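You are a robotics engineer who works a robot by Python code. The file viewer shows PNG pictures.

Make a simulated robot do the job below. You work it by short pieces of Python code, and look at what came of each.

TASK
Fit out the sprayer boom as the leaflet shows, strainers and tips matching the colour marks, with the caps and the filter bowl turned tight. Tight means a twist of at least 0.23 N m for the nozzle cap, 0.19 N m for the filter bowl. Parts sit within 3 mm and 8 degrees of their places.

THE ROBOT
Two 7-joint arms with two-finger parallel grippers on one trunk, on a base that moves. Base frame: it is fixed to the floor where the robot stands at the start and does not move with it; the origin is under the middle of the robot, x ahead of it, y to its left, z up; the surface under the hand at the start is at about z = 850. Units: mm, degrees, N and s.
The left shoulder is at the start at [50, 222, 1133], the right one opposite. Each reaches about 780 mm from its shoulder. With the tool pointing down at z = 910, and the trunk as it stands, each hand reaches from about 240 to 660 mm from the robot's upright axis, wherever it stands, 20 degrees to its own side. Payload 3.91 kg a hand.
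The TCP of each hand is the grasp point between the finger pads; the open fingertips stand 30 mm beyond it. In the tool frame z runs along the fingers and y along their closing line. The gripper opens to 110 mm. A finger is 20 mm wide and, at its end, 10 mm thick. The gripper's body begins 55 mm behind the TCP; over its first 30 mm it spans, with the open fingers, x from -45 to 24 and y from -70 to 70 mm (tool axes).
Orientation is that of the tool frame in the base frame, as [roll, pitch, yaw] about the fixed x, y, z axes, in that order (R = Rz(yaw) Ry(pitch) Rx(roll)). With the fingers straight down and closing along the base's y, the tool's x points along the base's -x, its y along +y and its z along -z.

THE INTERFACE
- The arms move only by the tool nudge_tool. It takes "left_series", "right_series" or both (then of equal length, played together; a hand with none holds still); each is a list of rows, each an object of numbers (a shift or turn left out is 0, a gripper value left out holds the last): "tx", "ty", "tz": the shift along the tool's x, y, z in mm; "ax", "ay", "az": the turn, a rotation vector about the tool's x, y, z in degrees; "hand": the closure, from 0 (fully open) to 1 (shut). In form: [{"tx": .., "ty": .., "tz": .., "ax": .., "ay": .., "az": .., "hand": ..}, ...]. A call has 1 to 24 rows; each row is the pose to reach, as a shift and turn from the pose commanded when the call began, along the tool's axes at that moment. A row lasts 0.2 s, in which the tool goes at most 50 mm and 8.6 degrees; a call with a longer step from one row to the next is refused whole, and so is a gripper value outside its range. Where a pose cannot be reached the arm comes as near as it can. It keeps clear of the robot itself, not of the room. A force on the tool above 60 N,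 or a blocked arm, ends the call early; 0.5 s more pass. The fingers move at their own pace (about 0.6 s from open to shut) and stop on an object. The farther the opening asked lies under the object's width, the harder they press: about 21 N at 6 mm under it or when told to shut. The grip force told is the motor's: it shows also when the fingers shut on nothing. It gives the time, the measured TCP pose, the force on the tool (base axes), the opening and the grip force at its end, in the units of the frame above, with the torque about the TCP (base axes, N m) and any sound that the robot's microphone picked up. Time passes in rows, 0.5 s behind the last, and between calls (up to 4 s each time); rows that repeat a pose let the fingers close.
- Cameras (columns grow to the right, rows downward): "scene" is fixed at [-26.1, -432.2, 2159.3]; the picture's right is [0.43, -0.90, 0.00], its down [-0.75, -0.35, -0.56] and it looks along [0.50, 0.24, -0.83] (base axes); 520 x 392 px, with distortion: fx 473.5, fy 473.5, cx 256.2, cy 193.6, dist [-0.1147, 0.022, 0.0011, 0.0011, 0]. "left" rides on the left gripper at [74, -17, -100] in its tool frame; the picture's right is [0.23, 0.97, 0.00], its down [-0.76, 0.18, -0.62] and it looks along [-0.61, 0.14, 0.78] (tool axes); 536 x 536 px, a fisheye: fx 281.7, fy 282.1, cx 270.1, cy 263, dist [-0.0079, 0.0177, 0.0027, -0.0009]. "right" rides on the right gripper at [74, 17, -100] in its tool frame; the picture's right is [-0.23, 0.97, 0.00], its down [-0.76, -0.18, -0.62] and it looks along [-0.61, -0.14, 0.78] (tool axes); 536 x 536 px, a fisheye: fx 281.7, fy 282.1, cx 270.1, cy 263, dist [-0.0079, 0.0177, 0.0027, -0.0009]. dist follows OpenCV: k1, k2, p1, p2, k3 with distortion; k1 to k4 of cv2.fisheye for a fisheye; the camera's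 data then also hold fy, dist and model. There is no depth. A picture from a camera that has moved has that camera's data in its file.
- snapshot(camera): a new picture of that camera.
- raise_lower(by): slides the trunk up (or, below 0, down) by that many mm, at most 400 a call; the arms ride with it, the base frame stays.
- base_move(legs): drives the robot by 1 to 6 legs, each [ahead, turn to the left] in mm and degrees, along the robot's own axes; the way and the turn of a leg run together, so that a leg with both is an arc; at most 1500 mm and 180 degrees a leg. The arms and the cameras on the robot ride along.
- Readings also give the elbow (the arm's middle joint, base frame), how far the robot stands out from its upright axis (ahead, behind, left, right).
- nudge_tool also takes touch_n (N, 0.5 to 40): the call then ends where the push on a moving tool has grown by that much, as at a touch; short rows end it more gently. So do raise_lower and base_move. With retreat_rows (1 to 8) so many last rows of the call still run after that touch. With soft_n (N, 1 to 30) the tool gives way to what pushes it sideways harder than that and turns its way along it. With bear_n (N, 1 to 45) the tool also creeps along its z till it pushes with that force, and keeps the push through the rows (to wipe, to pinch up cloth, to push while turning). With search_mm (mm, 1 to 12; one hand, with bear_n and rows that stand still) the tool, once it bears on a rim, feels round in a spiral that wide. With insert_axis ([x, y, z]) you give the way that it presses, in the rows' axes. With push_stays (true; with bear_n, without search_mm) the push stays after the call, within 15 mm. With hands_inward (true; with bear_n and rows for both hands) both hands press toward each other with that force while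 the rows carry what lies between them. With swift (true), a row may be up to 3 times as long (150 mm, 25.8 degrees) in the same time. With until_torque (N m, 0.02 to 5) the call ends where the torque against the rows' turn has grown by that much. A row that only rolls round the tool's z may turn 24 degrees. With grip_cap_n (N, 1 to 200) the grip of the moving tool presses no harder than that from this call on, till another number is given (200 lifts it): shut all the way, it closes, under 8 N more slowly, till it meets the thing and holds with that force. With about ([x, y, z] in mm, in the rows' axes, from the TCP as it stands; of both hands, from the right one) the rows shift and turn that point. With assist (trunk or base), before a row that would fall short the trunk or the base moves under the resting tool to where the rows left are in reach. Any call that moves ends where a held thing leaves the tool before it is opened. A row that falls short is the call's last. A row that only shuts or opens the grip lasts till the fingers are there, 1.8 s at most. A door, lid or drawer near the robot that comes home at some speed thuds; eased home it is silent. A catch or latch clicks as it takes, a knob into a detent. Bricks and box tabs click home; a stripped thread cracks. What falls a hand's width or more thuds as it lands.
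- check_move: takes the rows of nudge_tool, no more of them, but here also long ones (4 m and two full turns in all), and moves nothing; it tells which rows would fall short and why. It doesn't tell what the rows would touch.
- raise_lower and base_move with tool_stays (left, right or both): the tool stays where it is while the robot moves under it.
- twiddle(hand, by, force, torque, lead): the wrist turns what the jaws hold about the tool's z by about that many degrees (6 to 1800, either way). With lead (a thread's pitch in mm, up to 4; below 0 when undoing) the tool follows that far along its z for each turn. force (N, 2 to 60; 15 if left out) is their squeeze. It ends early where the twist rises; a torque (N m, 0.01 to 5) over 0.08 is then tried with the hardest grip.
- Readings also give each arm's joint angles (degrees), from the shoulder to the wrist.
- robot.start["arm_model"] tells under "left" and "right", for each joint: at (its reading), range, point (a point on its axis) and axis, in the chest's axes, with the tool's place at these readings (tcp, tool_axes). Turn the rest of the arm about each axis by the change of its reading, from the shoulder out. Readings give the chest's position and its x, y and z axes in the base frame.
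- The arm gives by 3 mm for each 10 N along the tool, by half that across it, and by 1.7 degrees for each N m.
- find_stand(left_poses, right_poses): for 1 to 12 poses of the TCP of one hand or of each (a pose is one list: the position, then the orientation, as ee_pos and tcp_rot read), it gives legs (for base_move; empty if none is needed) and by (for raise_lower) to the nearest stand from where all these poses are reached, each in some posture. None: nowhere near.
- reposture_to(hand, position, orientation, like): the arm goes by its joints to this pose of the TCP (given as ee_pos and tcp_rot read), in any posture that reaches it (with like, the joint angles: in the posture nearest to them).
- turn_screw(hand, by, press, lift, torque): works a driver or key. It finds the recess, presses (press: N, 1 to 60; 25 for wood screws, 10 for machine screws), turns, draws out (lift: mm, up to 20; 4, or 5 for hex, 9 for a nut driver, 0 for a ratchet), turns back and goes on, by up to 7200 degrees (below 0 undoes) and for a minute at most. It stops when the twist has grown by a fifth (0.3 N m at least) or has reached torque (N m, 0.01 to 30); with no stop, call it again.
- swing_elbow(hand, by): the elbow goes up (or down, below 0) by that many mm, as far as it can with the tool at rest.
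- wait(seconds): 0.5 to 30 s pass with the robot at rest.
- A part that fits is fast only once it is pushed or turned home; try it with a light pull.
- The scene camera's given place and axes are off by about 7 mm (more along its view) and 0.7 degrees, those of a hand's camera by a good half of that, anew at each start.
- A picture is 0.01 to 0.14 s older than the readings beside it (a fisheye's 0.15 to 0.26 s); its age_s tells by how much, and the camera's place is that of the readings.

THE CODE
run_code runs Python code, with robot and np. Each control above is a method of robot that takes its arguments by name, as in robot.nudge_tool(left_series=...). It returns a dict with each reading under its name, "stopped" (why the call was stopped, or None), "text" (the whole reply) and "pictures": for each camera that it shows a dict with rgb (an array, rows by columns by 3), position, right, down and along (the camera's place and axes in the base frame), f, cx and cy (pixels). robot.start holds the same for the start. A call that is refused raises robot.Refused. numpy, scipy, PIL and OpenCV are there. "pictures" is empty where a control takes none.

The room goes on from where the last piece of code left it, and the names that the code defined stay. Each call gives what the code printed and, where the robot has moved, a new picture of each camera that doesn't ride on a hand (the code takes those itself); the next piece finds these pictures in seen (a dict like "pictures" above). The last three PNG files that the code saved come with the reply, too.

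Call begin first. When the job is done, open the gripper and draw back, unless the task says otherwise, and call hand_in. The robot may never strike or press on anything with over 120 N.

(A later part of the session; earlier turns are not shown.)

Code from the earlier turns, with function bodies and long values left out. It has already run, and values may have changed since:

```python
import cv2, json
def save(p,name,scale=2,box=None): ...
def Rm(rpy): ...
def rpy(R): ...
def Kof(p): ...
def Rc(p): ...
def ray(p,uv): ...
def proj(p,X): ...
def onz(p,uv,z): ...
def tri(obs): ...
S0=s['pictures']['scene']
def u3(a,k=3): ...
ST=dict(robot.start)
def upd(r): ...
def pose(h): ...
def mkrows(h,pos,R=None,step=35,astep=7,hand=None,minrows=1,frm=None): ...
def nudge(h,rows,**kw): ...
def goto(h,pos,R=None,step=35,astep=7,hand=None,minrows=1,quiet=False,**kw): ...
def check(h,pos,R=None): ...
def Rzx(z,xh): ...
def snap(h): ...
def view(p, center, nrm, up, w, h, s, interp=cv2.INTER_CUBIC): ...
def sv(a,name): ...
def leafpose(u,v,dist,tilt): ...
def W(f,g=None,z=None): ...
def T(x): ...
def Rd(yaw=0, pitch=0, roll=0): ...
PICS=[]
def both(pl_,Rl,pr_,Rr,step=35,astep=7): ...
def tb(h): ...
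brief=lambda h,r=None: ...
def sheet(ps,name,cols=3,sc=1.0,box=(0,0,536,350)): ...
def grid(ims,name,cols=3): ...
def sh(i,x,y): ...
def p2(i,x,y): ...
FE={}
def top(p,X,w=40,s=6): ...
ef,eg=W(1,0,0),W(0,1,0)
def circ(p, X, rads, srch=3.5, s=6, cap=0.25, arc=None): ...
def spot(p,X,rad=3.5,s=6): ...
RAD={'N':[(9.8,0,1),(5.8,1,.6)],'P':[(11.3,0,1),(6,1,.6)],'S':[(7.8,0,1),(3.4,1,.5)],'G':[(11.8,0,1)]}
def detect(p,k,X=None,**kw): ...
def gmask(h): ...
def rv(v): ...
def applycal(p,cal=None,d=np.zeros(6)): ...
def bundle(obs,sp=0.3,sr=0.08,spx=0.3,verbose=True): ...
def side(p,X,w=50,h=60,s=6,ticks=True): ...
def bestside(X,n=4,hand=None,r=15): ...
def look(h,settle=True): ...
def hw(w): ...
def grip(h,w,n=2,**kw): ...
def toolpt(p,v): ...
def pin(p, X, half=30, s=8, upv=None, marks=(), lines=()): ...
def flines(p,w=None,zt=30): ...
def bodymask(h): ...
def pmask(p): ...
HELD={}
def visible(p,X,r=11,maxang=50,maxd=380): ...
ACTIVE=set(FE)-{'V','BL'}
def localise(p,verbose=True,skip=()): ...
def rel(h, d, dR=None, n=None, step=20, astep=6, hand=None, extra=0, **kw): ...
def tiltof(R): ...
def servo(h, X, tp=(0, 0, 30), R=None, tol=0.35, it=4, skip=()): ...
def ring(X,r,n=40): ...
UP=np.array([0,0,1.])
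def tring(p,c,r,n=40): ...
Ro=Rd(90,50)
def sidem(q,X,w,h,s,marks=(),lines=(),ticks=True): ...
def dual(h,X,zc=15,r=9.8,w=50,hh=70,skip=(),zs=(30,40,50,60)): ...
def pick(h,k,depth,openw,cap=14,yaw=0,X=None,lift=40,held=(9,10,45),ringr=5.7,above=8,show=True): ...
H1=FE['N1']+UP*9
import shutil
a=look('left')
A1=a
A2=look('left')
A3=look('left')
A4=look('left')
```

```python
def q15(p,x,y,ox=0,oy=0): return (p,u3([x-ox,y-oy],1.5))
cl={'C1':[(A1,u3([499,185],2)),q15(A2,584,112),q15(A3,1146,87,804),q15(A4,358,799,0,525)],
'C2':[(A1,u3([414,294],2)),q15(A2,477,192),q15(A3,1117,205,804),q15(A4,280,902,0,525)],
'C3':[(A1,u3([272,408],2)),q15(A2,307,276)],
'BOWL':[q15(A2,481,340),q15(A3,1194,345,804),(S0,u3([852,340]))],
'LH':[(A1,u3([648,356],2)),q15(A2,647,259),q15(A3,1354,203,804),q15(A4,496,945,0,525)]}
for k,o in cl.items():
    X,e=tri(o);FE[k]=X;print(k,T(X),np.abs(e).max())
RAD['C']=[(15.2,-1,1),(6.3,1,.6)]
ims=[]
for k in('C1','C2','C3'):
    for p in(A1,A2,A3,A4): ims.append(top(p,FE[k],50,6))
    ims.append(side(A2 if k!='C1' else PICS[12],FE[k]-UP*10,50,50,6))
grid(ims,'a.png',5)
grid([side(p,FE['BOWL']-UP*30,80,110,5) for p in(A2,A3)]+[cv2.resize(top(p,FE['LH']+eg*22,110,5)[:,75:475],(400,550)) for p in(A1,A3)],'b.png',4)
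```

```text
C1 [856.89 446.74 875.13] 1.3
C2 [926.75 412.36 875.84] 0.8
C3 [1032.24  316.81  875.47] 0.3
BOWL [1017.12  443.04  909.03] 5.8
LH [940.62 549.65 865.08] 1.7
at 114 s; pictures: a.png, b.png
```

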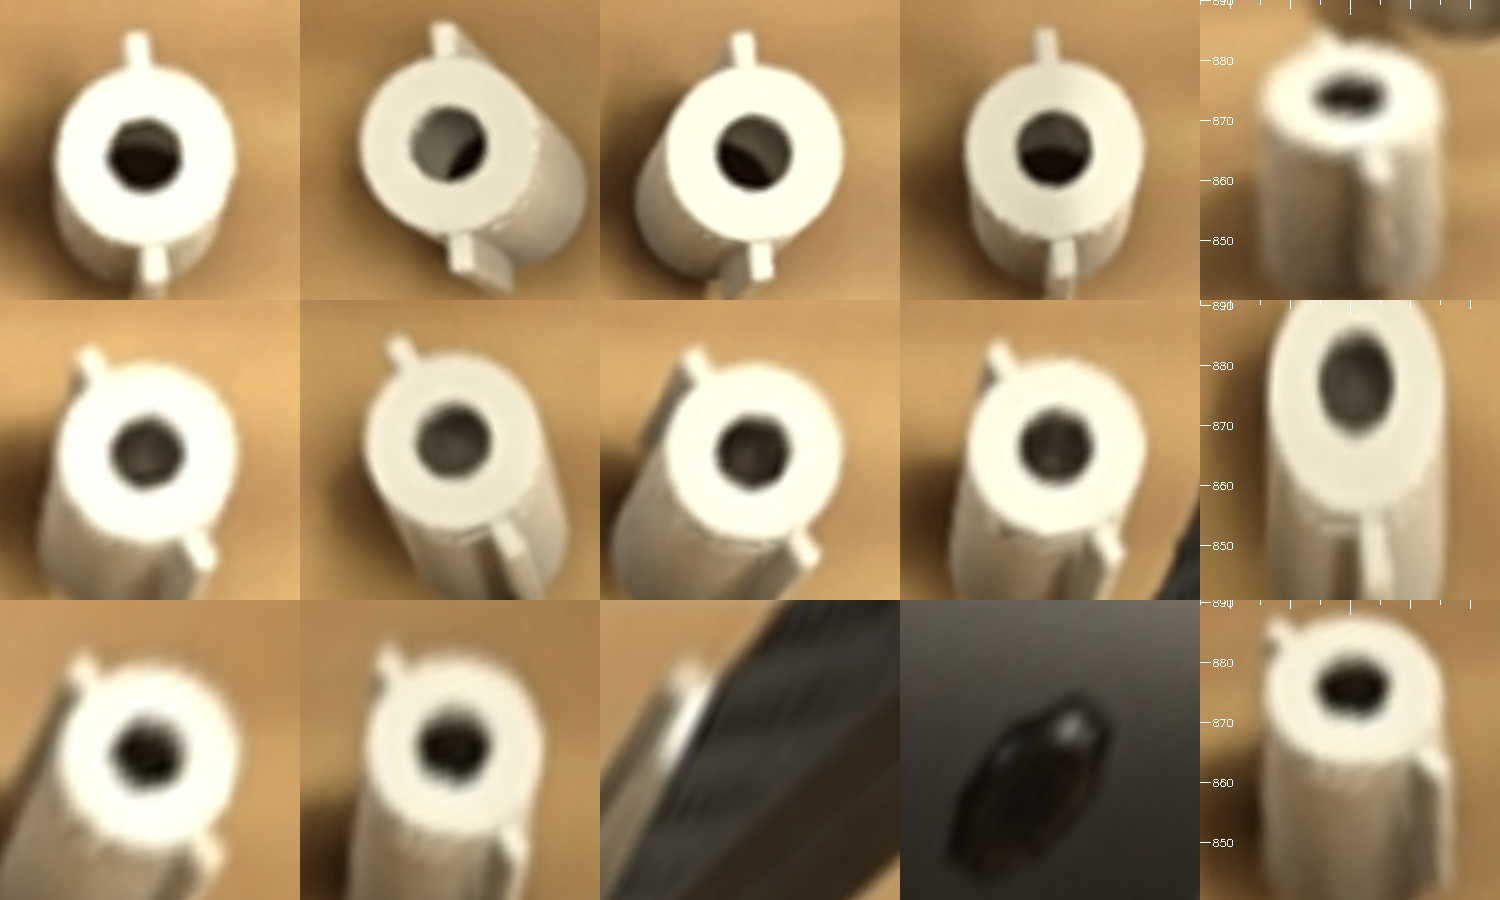

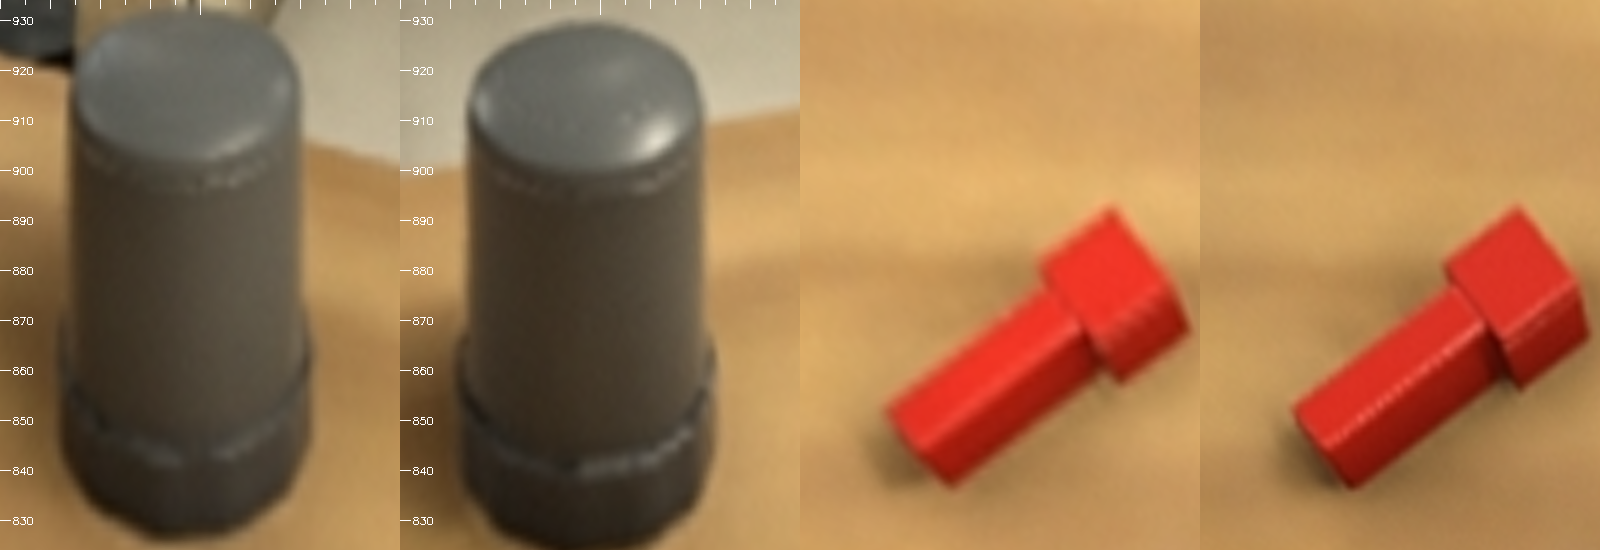

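```python
goto('left',W(800,470,1040),Rd())
goto('right',W(620,-40,1060),Rd(45,20))
print(check('left',FE['G1']+UP*70,Rd()))
goto('left',W(600,300,1020),Rd(),hand=hw(38))
inh=pick('left','G1',13,38,cap=200,held=(13,12,48),ringr=11.8)
print(ST['left_joint angles'])
```

```text
left t 115.0 T [ 799.08  471.02 1040.9 ] yaw/pitch/roll [-0.1  0.2  0.2] F [ 0.78 -0.53 -0.6 ] Tq [-0.02 -0.01  0.  ] w 110.1 gf 0.1 stop None
right t 117.0 T [ 620.61  -40.72 1058.7 ] yaw/pitch/roll [44.9 20.3  0.3] F [-0.02  0.54 -0.3 ] Tq [-0.03 -0.01 -0.01] w 109.8 gf 0.0 stop None
every row is in reach
left t 119.1 T [ 600.93  298.05 1020.2 ] yaw/pitch/roll [ 0.4 -0.3 -0.2] F [-0.16  0.37  0.7 ] Tq [ 0.03  0.01 -0.03] w 50.0 gf 0.1 stop None
 servo 0 n 7 err [-0.72 -1.12 -0.86] ang 0.18 read-tcp [-0.51 -1.52 -0.47]
 servo 1 n 7 err [-0.05 -0.46 -0.09] ang 0.18 read-tcp [-1.55 -0.22 -1.3 ]
in hand [-0.26 -0.22 16.7 ]
left t 126.4 T [544.72 234.68 900.  ] yaw/pitch/roll [0.  0.1 0.2] F [-0.72 -0.1   0.  ] Tq [-0.01  0.02 -0.01] w 22.7 gf 21.3 stop None
left t 128.2 T [545.72 234.9  940.9 ] yaw/pitch/roll [0.  0.1 0.3] F [-0.43 -0.52 -0.2 ] Tq [-0.01  0.04  0.02] w 22.7 gf 20.8 stop None
[91.9, 8.1, -106.2, 111.6, -94.3, 74.8, -76.7]
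at 129 s; pictures: scene, b.png
```

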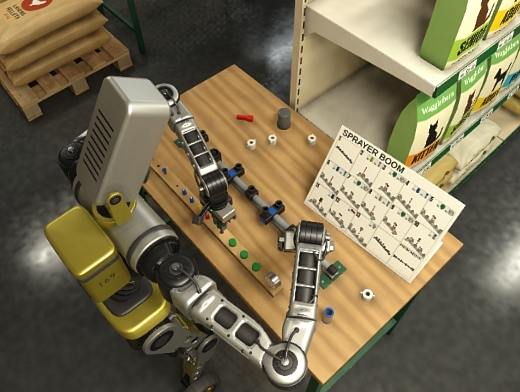

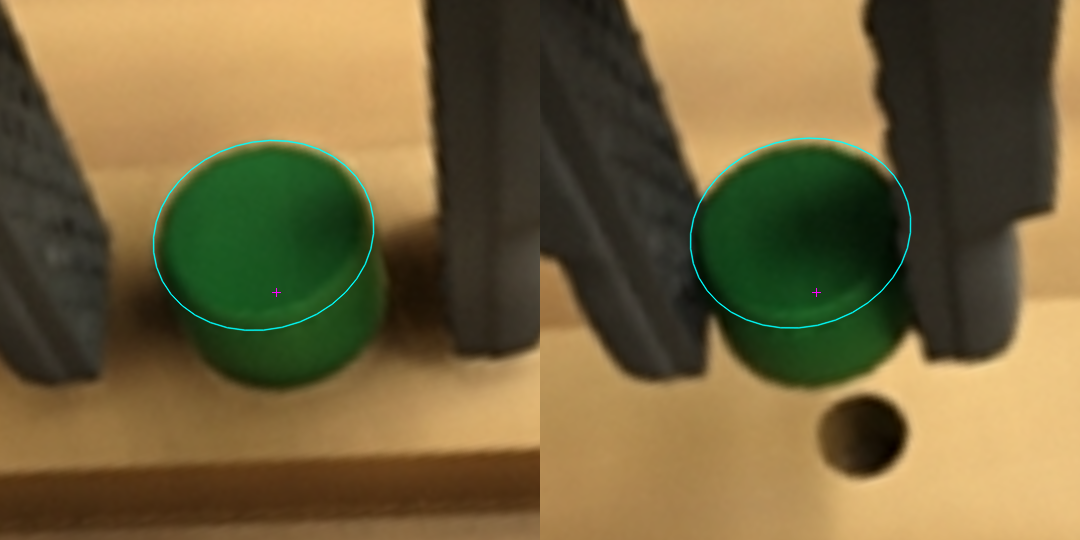

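```python
rel('left',[0,0,90],step=25)
goto('left',FE['P1']+UP*125,Rd())
goto('left',FE['P1']+UP*58,Rd(),step=20)
print(check('right',W(722,462,985),Ro))
goto('right',W(700,250,1050),Ro)
goto('right',W(722,462,990),Ro)
p,q=dual('left',FE['P1'],r=11.3,zc=15)
```

```text
left t 132.9 T [ 737.82  571.   1037.9 ] yaw/pitch/roll [ 0.  -0.  -0.1] F [0.17 0.84 0.  ] Tq [-0.    0.01  0.01] w 22.7 gf 21.0 stop None
left t 134.0 T [738.17 571.7  971.4 ] yaw/pitch/roll [ 0. -0.  0.] F [-0.23 -0.97 -0.2 ] Tq [ 0.01 -0.01 -0.02] w 22.7 gf 20.8 stop None
every row is in reach
right t 136.3 T [ 699.58  252.05 1051.  ] yaw/pitch/roll [89.9 49.6  0.1] F [ 0.52 -0.43 -0.3 ] Tq [ 0.02 -0.01 -0.02] w 109.8 gf 0.2 stop None
right t 138.2 T [724.85 460.9  990.5 ] yaw/pitch/roll [90.3 50.  -0.3] F [ 0.62 -0.16  0.5 ] Tq [ 0.01 -0.01  0.01] w 109.8 gf 0.1 stop None
 loc ['P2'] d [-0.51  0.31 -0.35  0.02 -0.   -0.04] rms 0.07 tcp [739.06 571.72 970.84] read-tcp [-1.41 -0.35  0.56]
tip-target [ 1.85 -0.17 27.18] tilt [-0.15  0.06 -0.01]
at 139 s; pictures: scene, a.png
```

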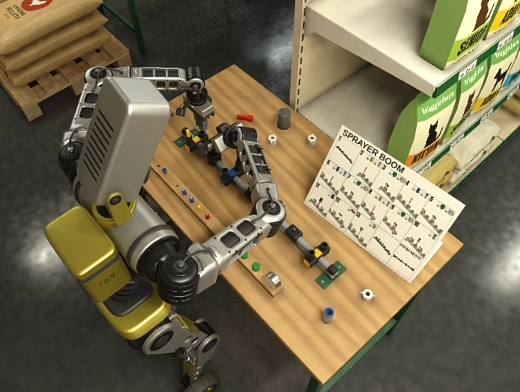

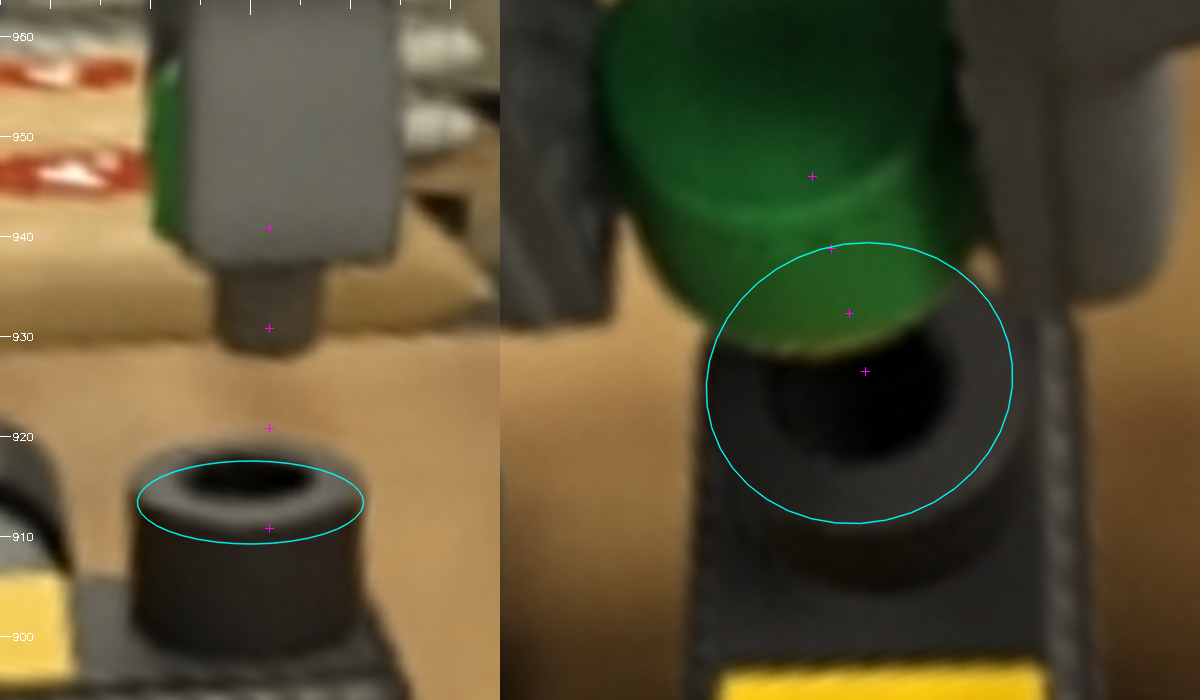

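```python
rel('left',[-2.3,0.1,-10.5],step=3,touch_n=3);tb('left')
p,q=dual('left',FE['P1'],r=11.3,zc=15)
```

```text
left t 139.8 T [735.48 571.61 961.3 ] yaw/pitch/roll [ 0. -0.  0.] F [0.19 0.3  0.6 ] Tq [-0.01 -0.02 -0.01] w 22.7 gf 21.0 stop None
no features
tip-target [-0.87  1.68 17.23] tilt [-0.15  0.05  0.08]
at 140 s; pictures: scene, a.png
```

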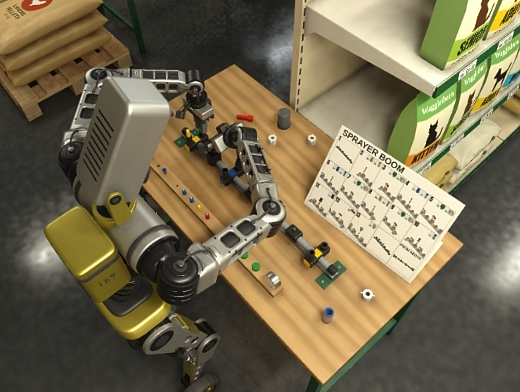

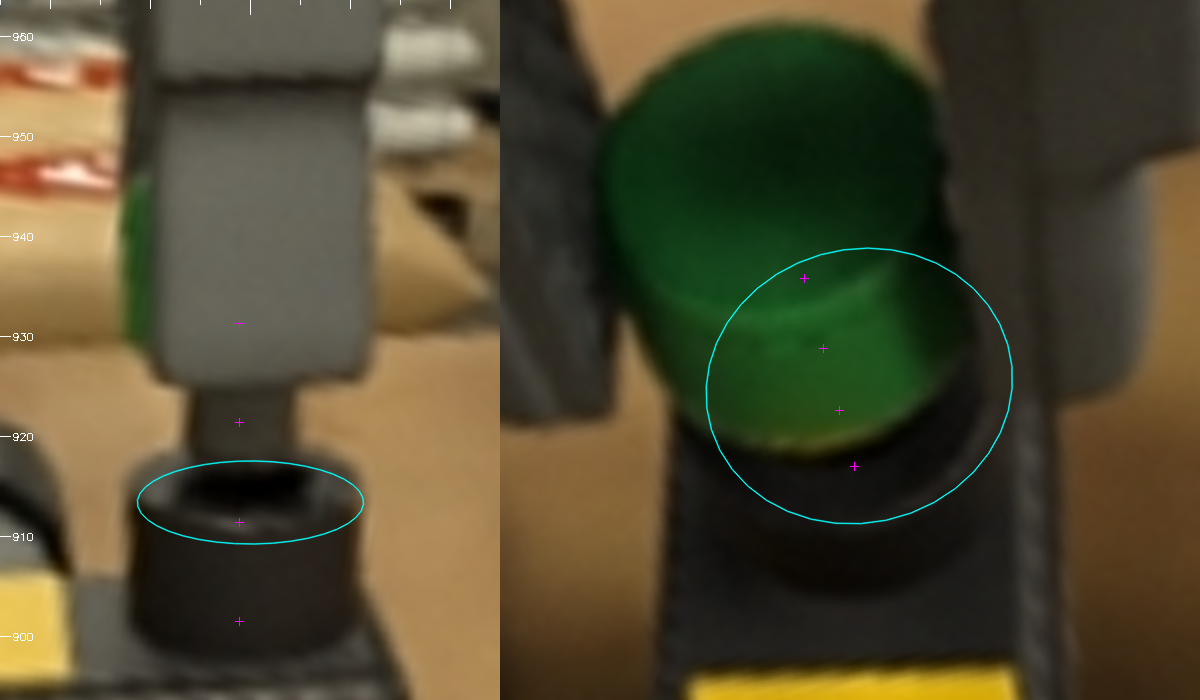

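```python
r=rel('left',[0.2,0,-17],step=1,touch_n=6);tb('left'); print([l for l in r['text'].split('\n') if 'sound' in l or 'heard' in l], set(r)-set(robot.start))
p,q=dual('left',FE['P1'],r=11.3,zc=15)
```

```text
left t 143.7 T [736.26 571.08 951.5 ] yaw/pitch/roll [ 0.   0.2 -0.2] F [-0.09 -0.04 -0.5 ] Tq [-0.01 -0.01 -0.02] w 22.7 gf 21.5 stop stopped in row 14 (left hand): the force on the tool changed by as much as was asked; the commanded pose now lies on the row's line, as far along as the tool got
[] {'stopped in row 14 (left hand)', "left joints allow a turn about the tool's z of"}
no features
tip-target [-0.58  0.2   7.48] tilt [-0.14  0.15  0.14]
at 144 s; pictures: scene, a.png
```

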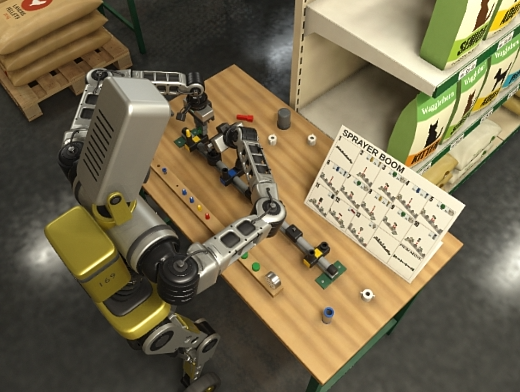

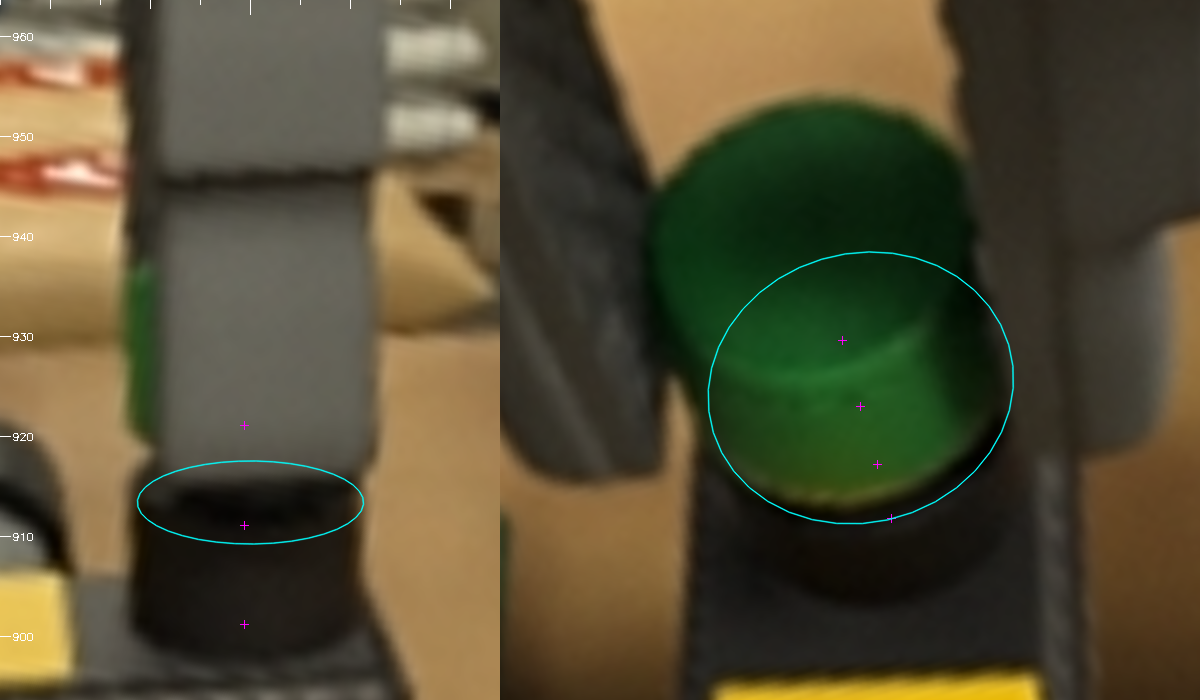

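```python
def extra(r):
    std=('time:','left_','right_','trunk travel','robot x','stands out','chest','left joints','right joints')
    ls=[l for l in r['text'].split('\n') if not l.startswith(std)]
    if ls: print('  >>',' | '.join(ls))
r=nudge('left',[{'tz':0}]*10,bear_n=14);tb('left');extra(r); print(ST.get('left_mean force'))
p,q=dual('left',FE['P1'],r=11.3,zc=15)
```

```text
left t 146.4 T [735.43 573.45 946.8 ] yaw/pitch/roll [0.  0.2 0.2] F [-1.5   0.43 13.3 ] Tq [-0.02  0.01  0.01] w 22.7 gf 21.3 stop None
  >> heard: snap
[-0.15, -0.16, 11.11]
no features
tip-target [-0.71  0.38  2.81] tilt [-0.08  0.24  0.19]
at 147 s; pictures: scene, a.png
```

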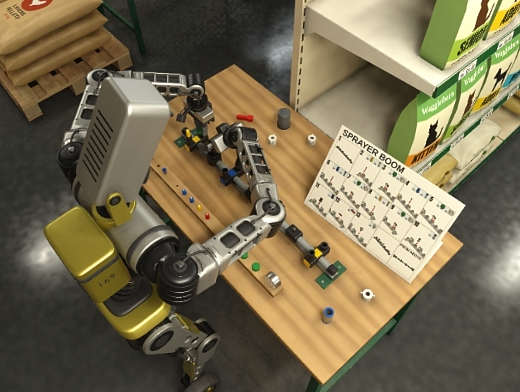

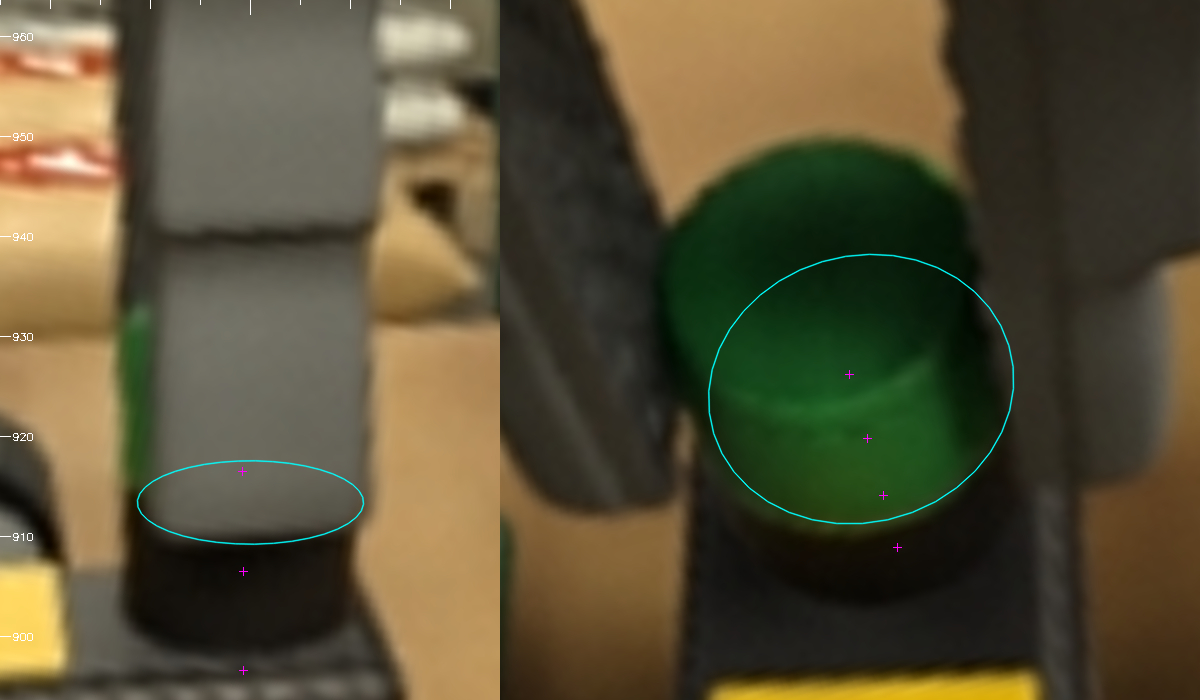

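```python
upd(robot.wait(seconds=0.5)); print(ST['left_mean force']); tb('left')
r=rel('left',[0,0,1.5],n=3,extra=3);tb('left');extra(r);print(ST['left_mean force'])
r=rel('left',[0,0,1.0],n=2,extra=3);tb('left');extra(r);print(ST['left_mean force'])
```

```text
[-0.91, 0.54, 12.52]
left t 147.4 T [735.43 573.45 946.8 ] yaw/pitch/roll [0.  0.2 0.2] F [-1.47  1.1  12.7 ] Tq [0.   0.02 0.  ] w 22.7 gf 21.0 stop None
left t 148.7 T [735.43 573.45 946.8 ] yaw/pitch/roll [0.  0.2 0.2] F [ 0.02 -0.54 10.9 ] Tq [-0.08  0.03  0.01] w 22.7 gf 20.6 stop None
[-0.41, -0.36, 10.72]
left t 149.8 T [735.43 573.45 946.8 ] yaw/pitch/roll [0.  0.2 0.2] F [-0.09 -0.04  9.4 ] Tq [-0.04  0.01  0.01] w 22.7 gf 21.1 stop None
[-0.13, -0.23, 8.58]
at 150 s; pictures: scene
```

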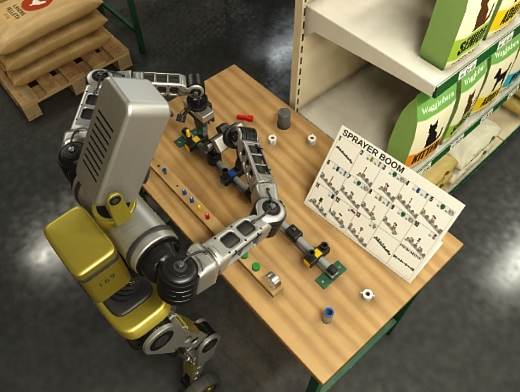

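```python
def mf(h): return T(ST[h+'_mean force'])
def pulltest(h,target=-3,maxup=16,st=1.5):
    z0=ST[h+'_ee_pos'][2]; up=0
    while up<maxup:
        r=rel(h,[0,0,st],n=2,extra=3); up+=st; f=mf(h); dz=ST[h+'_ee_pos'][2]-z0
        extra(r); print('  up %.1f F'%up,f,'dz %.1f'%dz)
        if f[2]<target or dz>3: break
    return f[2],dz
pulltest('left')
```

```text
up 1.5 F [ 0.87 -0.68  5.11] dz 0.0
  up 3.0 F [ 0.69 -0.88  3.38] dz 0.0
  up 4.5 F [ 2.36 -1.34 -0.25] dz 0.0
  up 6.0 F [ 2.68 -1.84 -2.31] dz 0.0
  up 7.5 F [ 3.65 -2.03 -5.87] dz 0.0
at 155 s; pictures: scene
```

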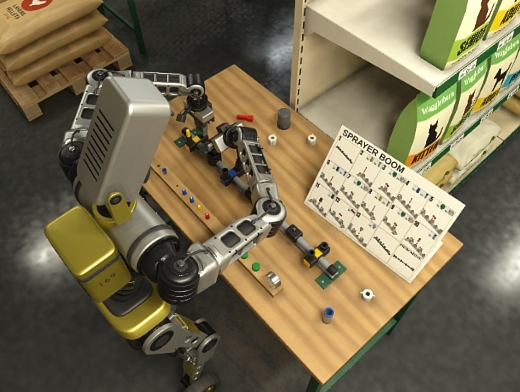

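```python
rel('left',[0,0,-2.5],n=2)
grip('left',38,n=2); HELD.pop('left')
rel('left',[0,0,35],step=8);tb('left')
p,q=dual('left',FE['P1'],r=11.3,zc=15)
ACTIVE.discard('P1')
goto('right',W(660,200,1050),Ro)
rel('left',[0,0,50],step=25)
goto('left',W(857,447,1010),Rd(),hand=hw(46))
# refine the caps' places from the earlier views
for k in('C1','C2','C3'):
    ob=[]
    for p in(A1,A2,A3,A4):
        if visible(p,FE[k],12,60):
            Xn,sc,_=detect(p,k); ob.append((p,proj(p,Xn)[0]))
    X,e=tri(ob); print(k,T(X),e); FE[k]=X
```

```text
left t 158.2 T [735.43 573.45 981.  ] yaw/pitch/roll [-0.1  0.1  0.1] F [-0.64 -0.28  0.3 ] Tq [-0.01 -0.   -0.01] w 37.7 gf 0.0 stop None
 loc ['P2'] d [-0.41  0.4  -0.45  0.03 -0.   -0.03] rms 0.07 tcp [735.85 572.57 980.63] read-tcp [-0.37  1.    0.27]
tip-target [-1.32  0.69 36.97] tilt [-0.19  0.13  0.  ]
right t 160.7 T [ 658.34  201.07 1051.3 ] yaw/pitch/roll [90.4 50.1 -0.5] F [0.42 0.29 0.2 ] Tq [-0.03  0.01  0.  ] w 109.8 gf 0.1 stop None
left t 163.3 T [ 857.89  446.46 1010.4 ] yaw/pitch/roll [-0.1 -0.3 -0. ] F [ 0.37  0.16 -0.1 ] Tq [0. 0. 0.] w 45.7 gf 0.1 stop None
C1 [856.63 446.66 876.02] [array([-1.2,  0.6]), array([ 0.6, -1.1]), array([0.5, 0.3]), array([ 0.7, -0. ])]
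C2 [927.2  411.95 875.9 ] [array([-0.9,  0.6]), array([ 0.5, -0.9]), array([0.2, 0.5]), array([ 0.6, -0.3])]
C3 [ 789.54  358.24 1081.45] [array([-0.,  0.])]
at 163 s; pictures: scene, a.png
```

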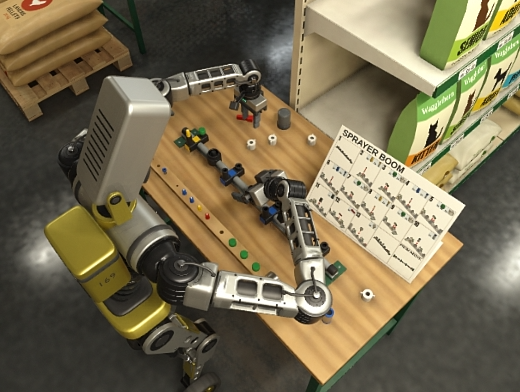

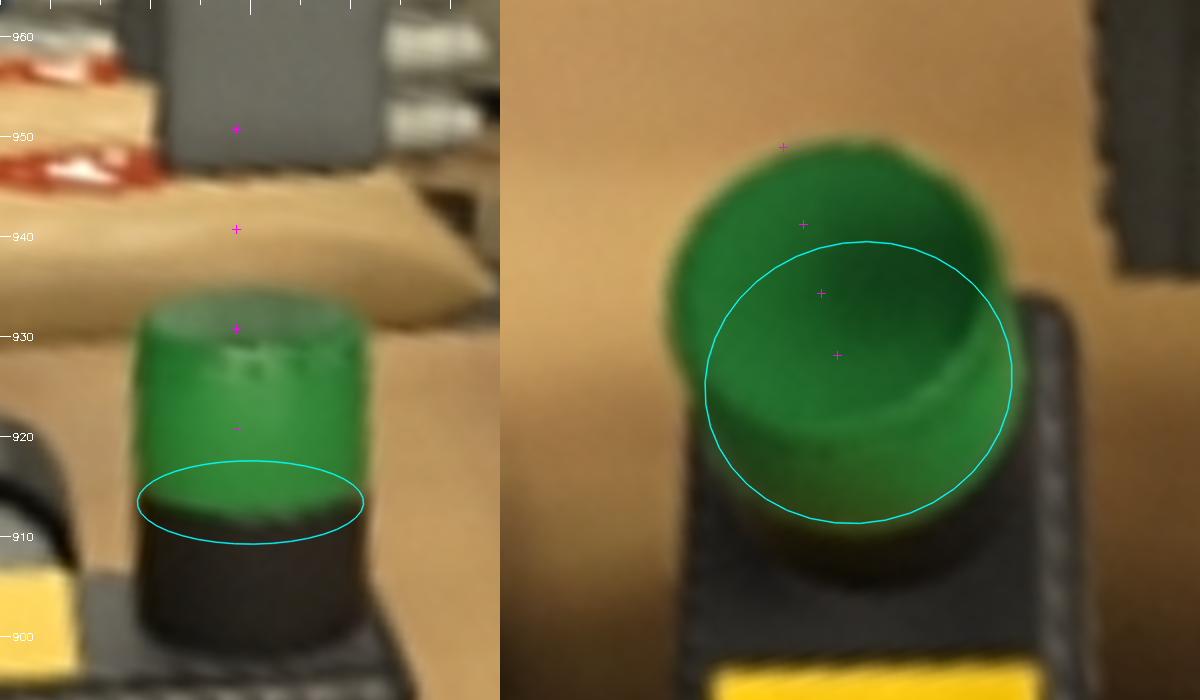

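```python
FE['C3']=W(1032.2,316.8,875.9)
ACTIVE|={'C1','C2'}
inh=pick('left','C1',17,46,cap=200,yaw=5,held=(22,12,40),ringr=15)
```

```text
servo 0 n 1 err [-1.16 -0.13  1.68] ang 0.26 read-tcp [-1.88  0.01  0.76]
 servo 1 n 1 err [-0.19  0.65 -1.28] ang 0.22 read-tcp [-0.51  1.4   0.5 ]
no features
in hand [-1.6  -0.03 13.05]
left t 170.5 T [855.63 447.11 889.1 ] yaw/pitch/roll [ 5.1 -0.1 -0.2] F [-0.29 -0.34 -0.8 ] Tq [ 0.   -0.01  0.01] w 28.9 gf 21.1 stop None
left t 172.4 T [856.53 446.08 928.7 ] yaw/pitch/roll [ 5.1 -0.1 -0.2] F [ 0.21 -0.23  0.3 ] Tq [0.01 0.   0.  ] w 28.9 gf 21.2 stop None
no features
at 173 s; pictures: scene, b.png
```

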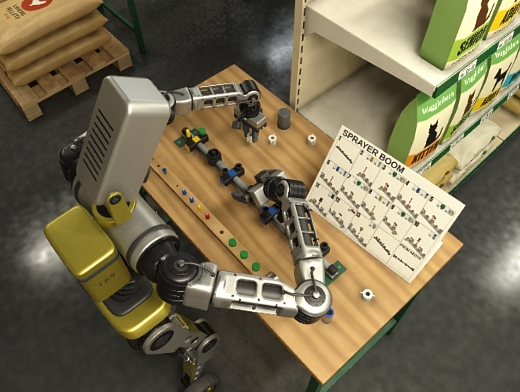

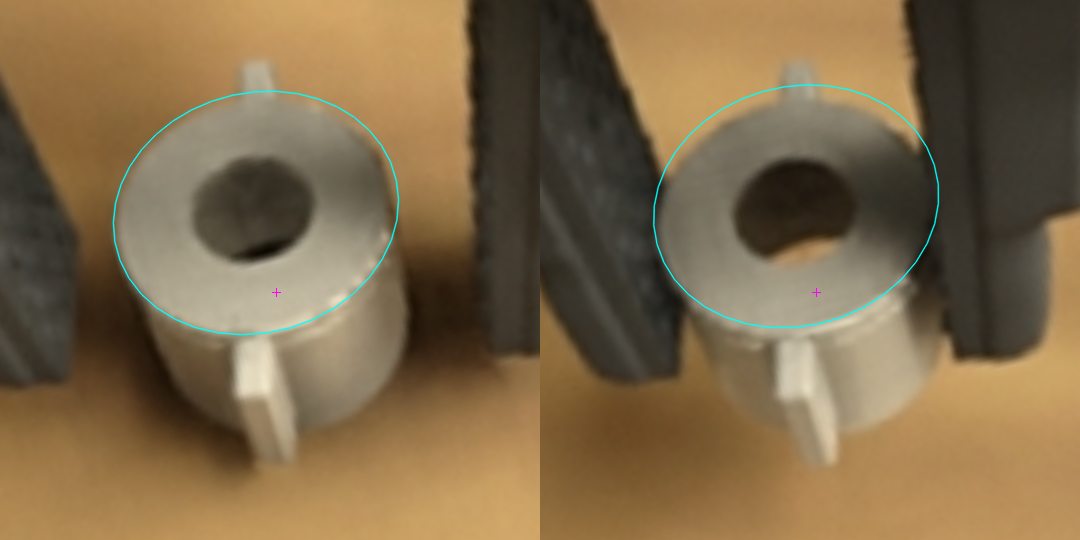

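```python
def roll(h,deg,step=20,**kw):
    n=int(np.ceil(abs(deg)/step)); return nudge(h,[{'az':deg*i/n} for i in range(1,n+1)],**kw)
rel('left',[0,0,130],step=30)
goto('left',W(700,572,1060),Rd(5))
r=roll('left',-175);extra(r);tb('left')
goto('left',FE['N1']+UP*80,Rd(180),step=15)
print(ST['left_joint angles'])
goto('right',W(668,460,1005),Ro)
p,q=dual('left',FE['N1']+UP*28,r=5.7,zc=0)
```

```text
left t 176.0 T [ 701.76  572.47 1060.6 ] yaw/pitch/roll [5.  0.3 0. ] F [ 0.16  0.62 -0.6 ] Tq [ 0.    0.02 -0.02] w 28.9 gf 21.3 stop None
left t 178.1 T [ 701.35  572.4  1060.8 ] yaw/pitch/roll [179.9  -0.2  -0.3] F [-0.28  0.64 -0.3 ] Tq [0. 0. 0.] w 28.9 gf 21.3 stop None
left t 179.4 T [ 681.44  571.71 1017.9 ] yaw/pitch/roll [-179.7    0.2    0.2] F [-0.74  0.44 -0.6 ] Tq [-0.03 -0.    0.01] w 28.9 gf 20.7 stop None
[102.4, 61.6, -105.4, 101.8, -85.0, 84.5, 38.8]
right t 181.5 T [ 669.21  460.41 1004.3 ] yaw/pitch/roll [89.7 49.6  0.4] F [-0.45  0.02  0.1 ] Tq [-0.01 -0.01 -0.01] w 109.8 gf 0.0 stop None
 loc ['N2', 'P2', 'S1', 'S2', 'S5', 'T3'] d [-0.11  0.93  0.01  0.05  0.02 -0.07] rms 0.12 tcp [ 681.98  572.86 1017.87] read-tcp [-0.68 -1.1  -0.07]
tip-target [ 0.48  0.29 22.14] tilt [-179.97    0.14    0.05]
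at 182 s; pictures: scene, a.png
```

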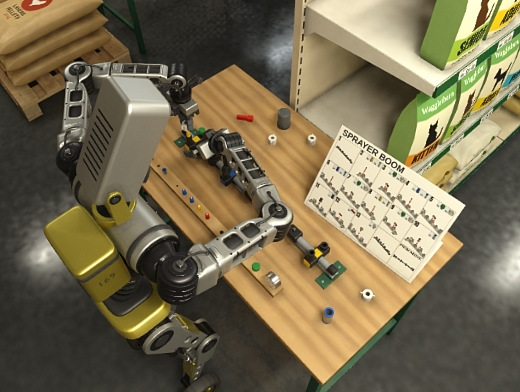

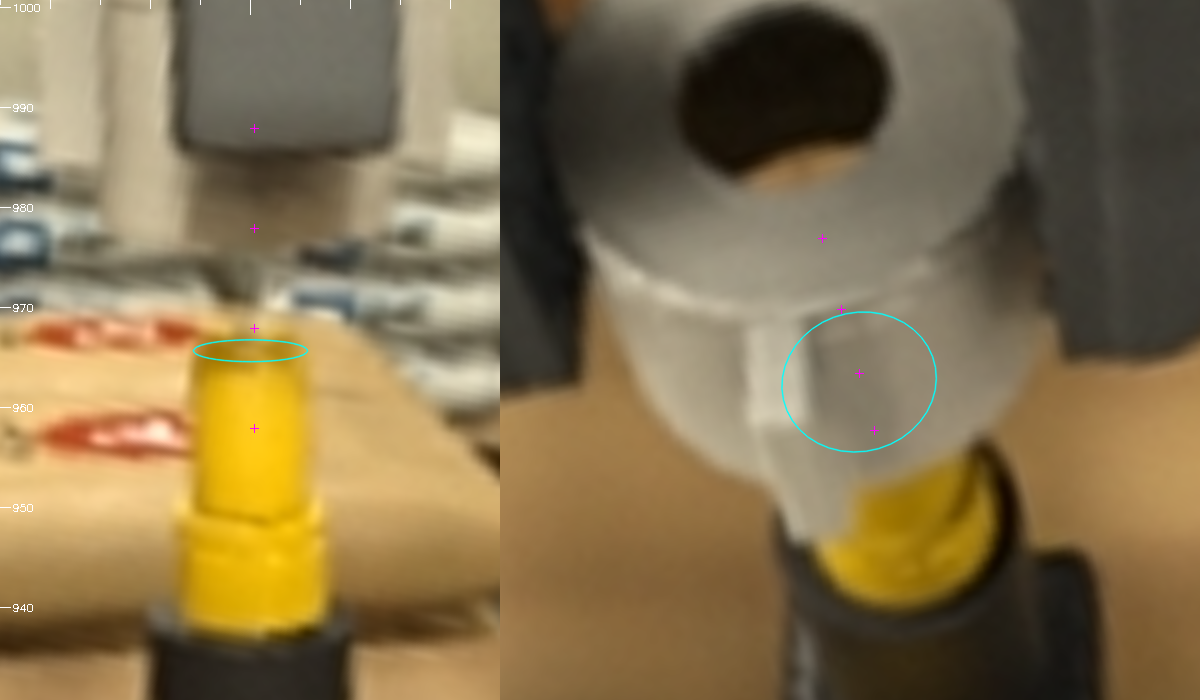

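```python
r=rel('left',[0.3,0,-24],step=2,touch_n=3);tb('left')
p,q=dual('left',FE['N1']+UP*20,r=5.7,zc=0); shutil.copy('a.png','b.png')
if not r['stopped']:
    r=rel('left',[0,0,-24],step=1,touch_n=3);tb('left');extra(r)
    p,q=dual('left',FE['N1']+UP*20,r=5.7,zc=0)
```

```text
left t 185.0 T [681.78 573.17 993.2 ] yaw/pitch/roll [-179.7    0.2    0.2] F [-0.3   0.19  0.2 ] Tq [ 0.01 -0.02  0.  ] w 28.9 gf 20.9 stop None
 loc ['P2', 'S1'] d [ 0.24 -0.7   0.89 -0.07  0.   -0.  ] rms 0.17 tcp [681.32 573.7  993.24] read-tcp [ 0.36 -0.57  0.06]
tip-target [-0.08  1.13  5.5 ] tilt [-179.89   -0.06    0.05]
left t 190.6 T [682.27 573.06 970.4 ] yaw/pitch/roll [-179.8    0.2    0.3] F [ 0.14 -1.8  -0.2 ] Tq [-0.06  0.01  0.01] w 28.9 gf 21.0 stop None
 loc ['P2'] d [-0.71  0.56 -0.18  0.02  0.01 -0.05] rms 0.11 tcp [681.93 573.54 970.2 ] read-tcp [ 0.34 -0.48  0.1 ]
tip-target [  0.39   0.93 -17.53] tilt [-179.9     0.2     0.12]
at 191 s; pictures: scene, b.png, a.png
```

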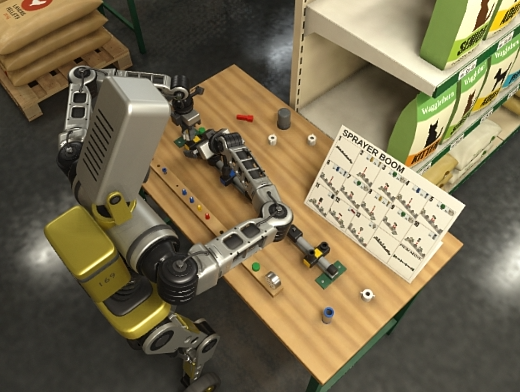

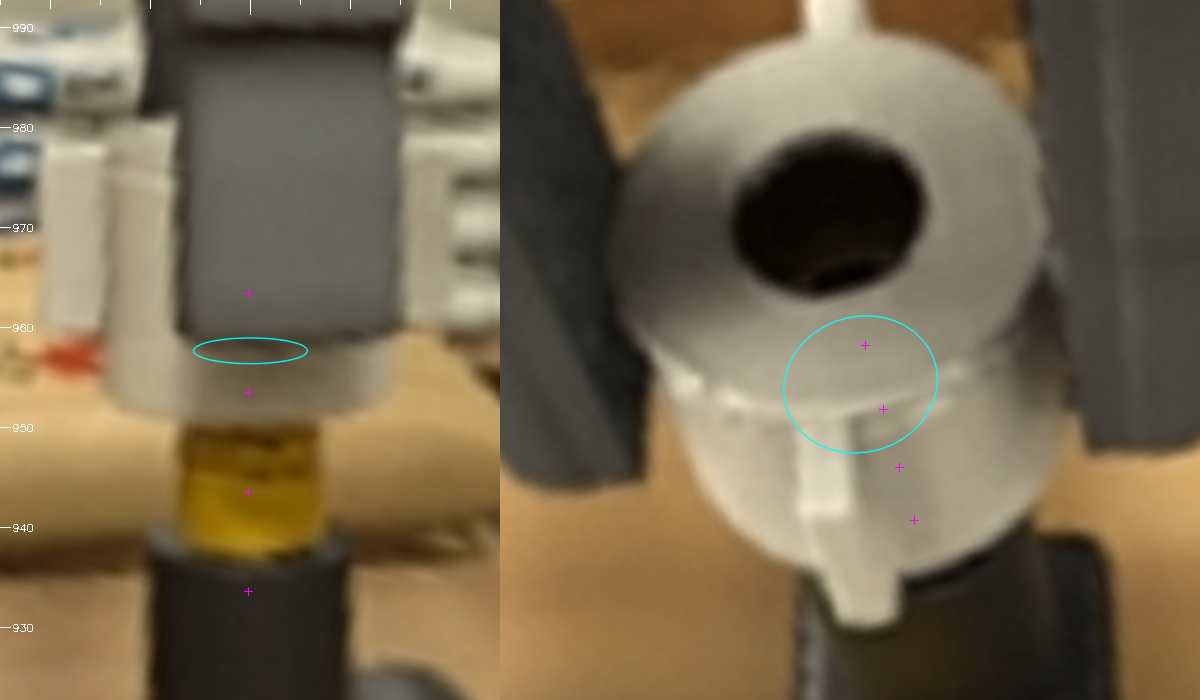

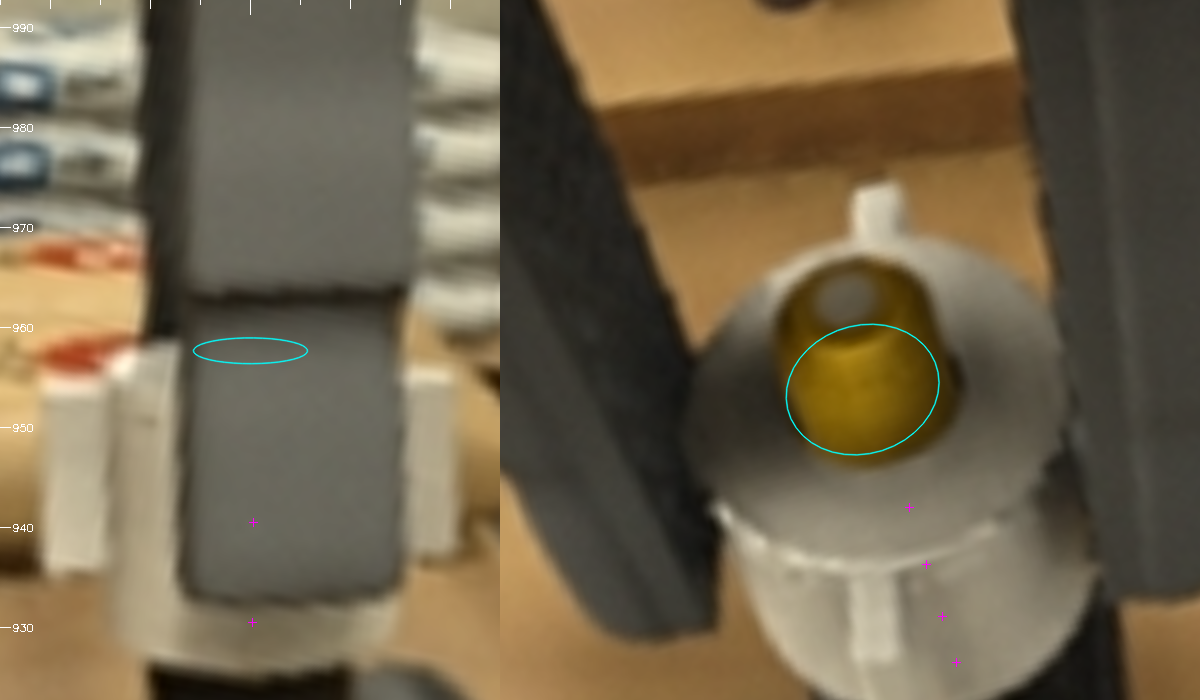

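```python
r=rel('left',[0,-0.5,-10],step=0.7,touch_n=3);tb('left');extra(r)
p,q=dual('left',FE['N1']+UP*20,r=5.7,zc=0)
goto('right',W(668,380,1005),Ro)
```

```text
left t 192.6 T [682.15 573.56 969.3 ] yaw/pitch/roll [-179.7    0.2    0.3] F [0.26 0.66 0.4 ] Tq [-0.01  0.03  0.02] w 28.9 gf 20.9 stop stopped in row 5 (left hand): the force on the tool changed by as much as was asked; the commanded pose now lies on the row's line, as far along as the tool got
  >> stopped in row 5 (left hand): the force on the tool changed by as much as was asked; the commanded pose now lies on the row's line, as far along as the tool got
 loc ['P2'] d [ 0.39  0.67 -1.07  0.08 -0.02  0.02] rms 0.18 tcp [681.71 572.23 969.02] read-tcp [0.48 1.24 0.28]
tip-target [  0.25  -0.32 -18.72] tilt [-179.92    0.06    0.02]
right t 194.1 T [ 665.82  379.89 1004.8 ] yaw/pitch/roll [90.1 50.2 -0.3] F [ 0.02  0.45 -0.4 ] Tq [ 0.01 -0.01 -0.04] w 109.8 gf 0.1 stop None
at 194 s; pictures: scene, a.png
```

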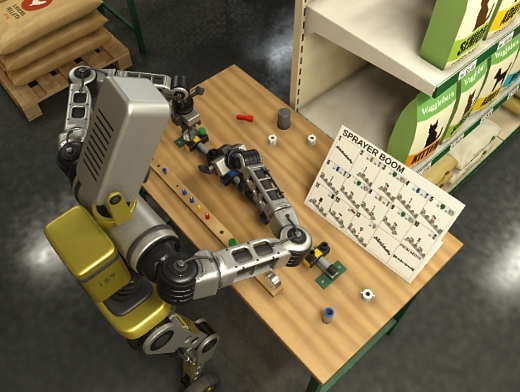

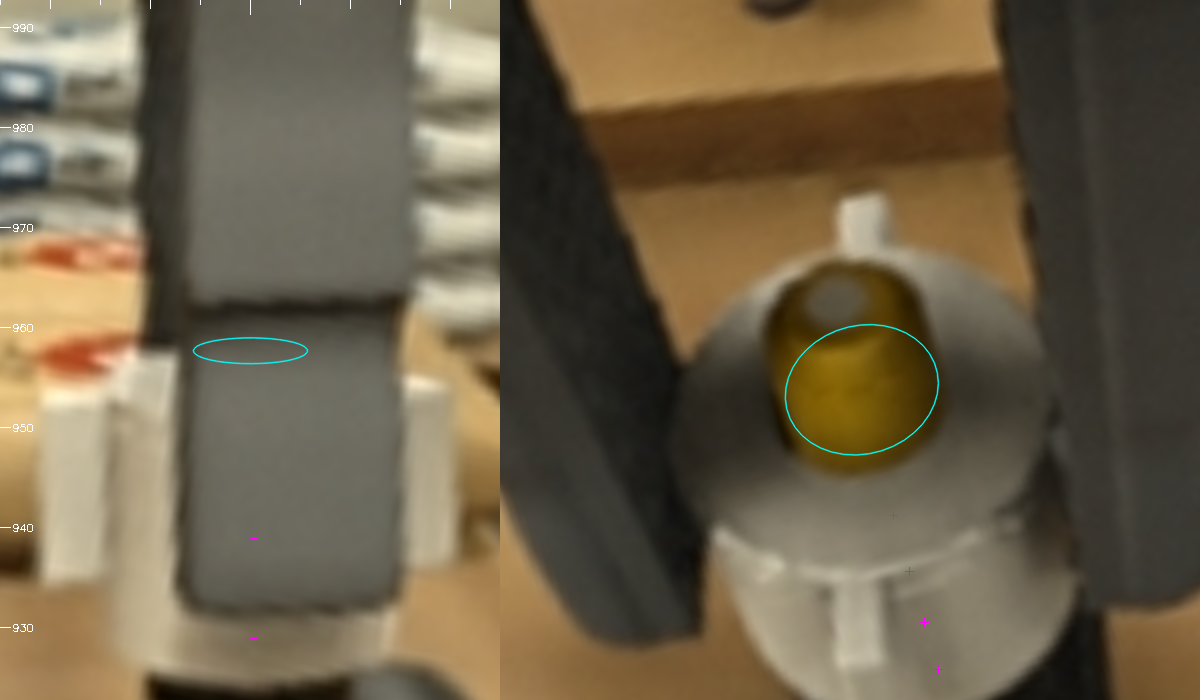

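```python
def turn(h,deg,step=4,bear=5,tq=0.12,hold=0):
    n=int(np.ceil(abs(deg)/step)); rows=[{'az':deg*i/n} for i in range(1,n+1)]+[{'az':deg}]*hold
    kw={}
    if bear: kw['bear_n']=bear
    if tq: kw['until_torque']=tq
    r=nudge(h,rows,**kw); tb(h); extra(r); return r
for i in range(3):
    r=turn('left',60,step=4)
    if r['stopped']: break
```

```text
left t 197.5 T [681.96 572.27 968.2 ] yaw/pitch/roll [120.1  -0.2   0.2] F [-3.74 -1.43  5.3 ] Tq [-0.01  0.1   0.03] w 28.9 gf 21.3 stop None
left t 199.0 T [681.68 572.15 967.9 ] yaw/pitch/roll [104.6  -0.4   0.1] F [-1.6  -1.58  0.  ] Tq [ 0.02 -0.06 -0.15] w 28.9 gf 21.3 stop stopped in row 5 (left hand): the torque grew by the amount asked; the commanded pose is now the measured one
  >> stopped in row 5 (left hand): the torque grew by the amount asked; the commanded pose is now the measured one
at 199 s; pictures: scene
```

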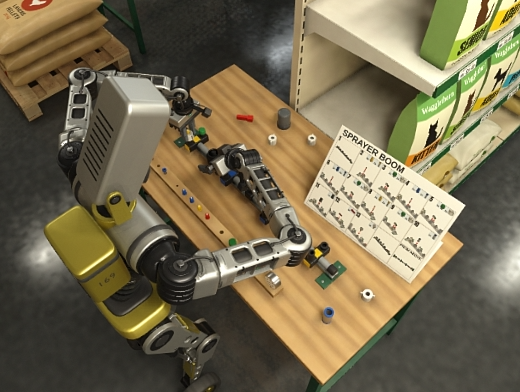

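```python
def mtq(h,n=4):
    v=[]
    for i in range(n):
        upd(robot.wait(seconds=0.5)); v.append(T(ST[h+'_torque']))
    return np.mean(v,0)
print(mtq('left'))
for i in range(4):
    r=turn('left',2,step=1,bear=4,tq=None,hold=2); t=mtq('left',2); print('   tq',t)
    if t[2]>0.26: break
```

```text
[ 0.02 -0.06 -0.13]
left t 202.1 T [681.59 572.11 967.9 ] yaw/pitch/roll [103.2  -0.3  -0.1] F [-2.26 -1.32  4.1 ] Tq [0.02 0.03 0.19] w 28.9 gf 21.2 stop None
   tq [ 0.05 -0.02  0.17]
left t 204.0 T [681.5  572.07 967.8 ] yaw/pitch/roll [101.3  -0.3  -0.1] F [-2.7 -1.3  3.7] Tq [-0.02  0.06  0.21] w 28.9 gf 20.9 stop None
   tq [0.01 0.04 0.17]
left t 206.0 T [681.5  572.07 967.8 ] yaw/pitch/roll [99.3 -0.4 -0.1] F [-2.99 -1.65  3.4 ] Tq [0.04 0.08 0.18] w 28.9 gf 21.0 stop None
   tq [0.04 0.01 0.2 ]
left t 208.0 T [680.94 571.6  967.7 ] yaw/pitch/roll [97.5 -0.1 -0.1] F [-2.56 -2.11  3.9 ] Tq [-0.04 -0.01  0.23] w 28.9 gf 21.4 stop None
   tq [-0.02  0.02  0.21]
at 209 s; pictures: scene
```

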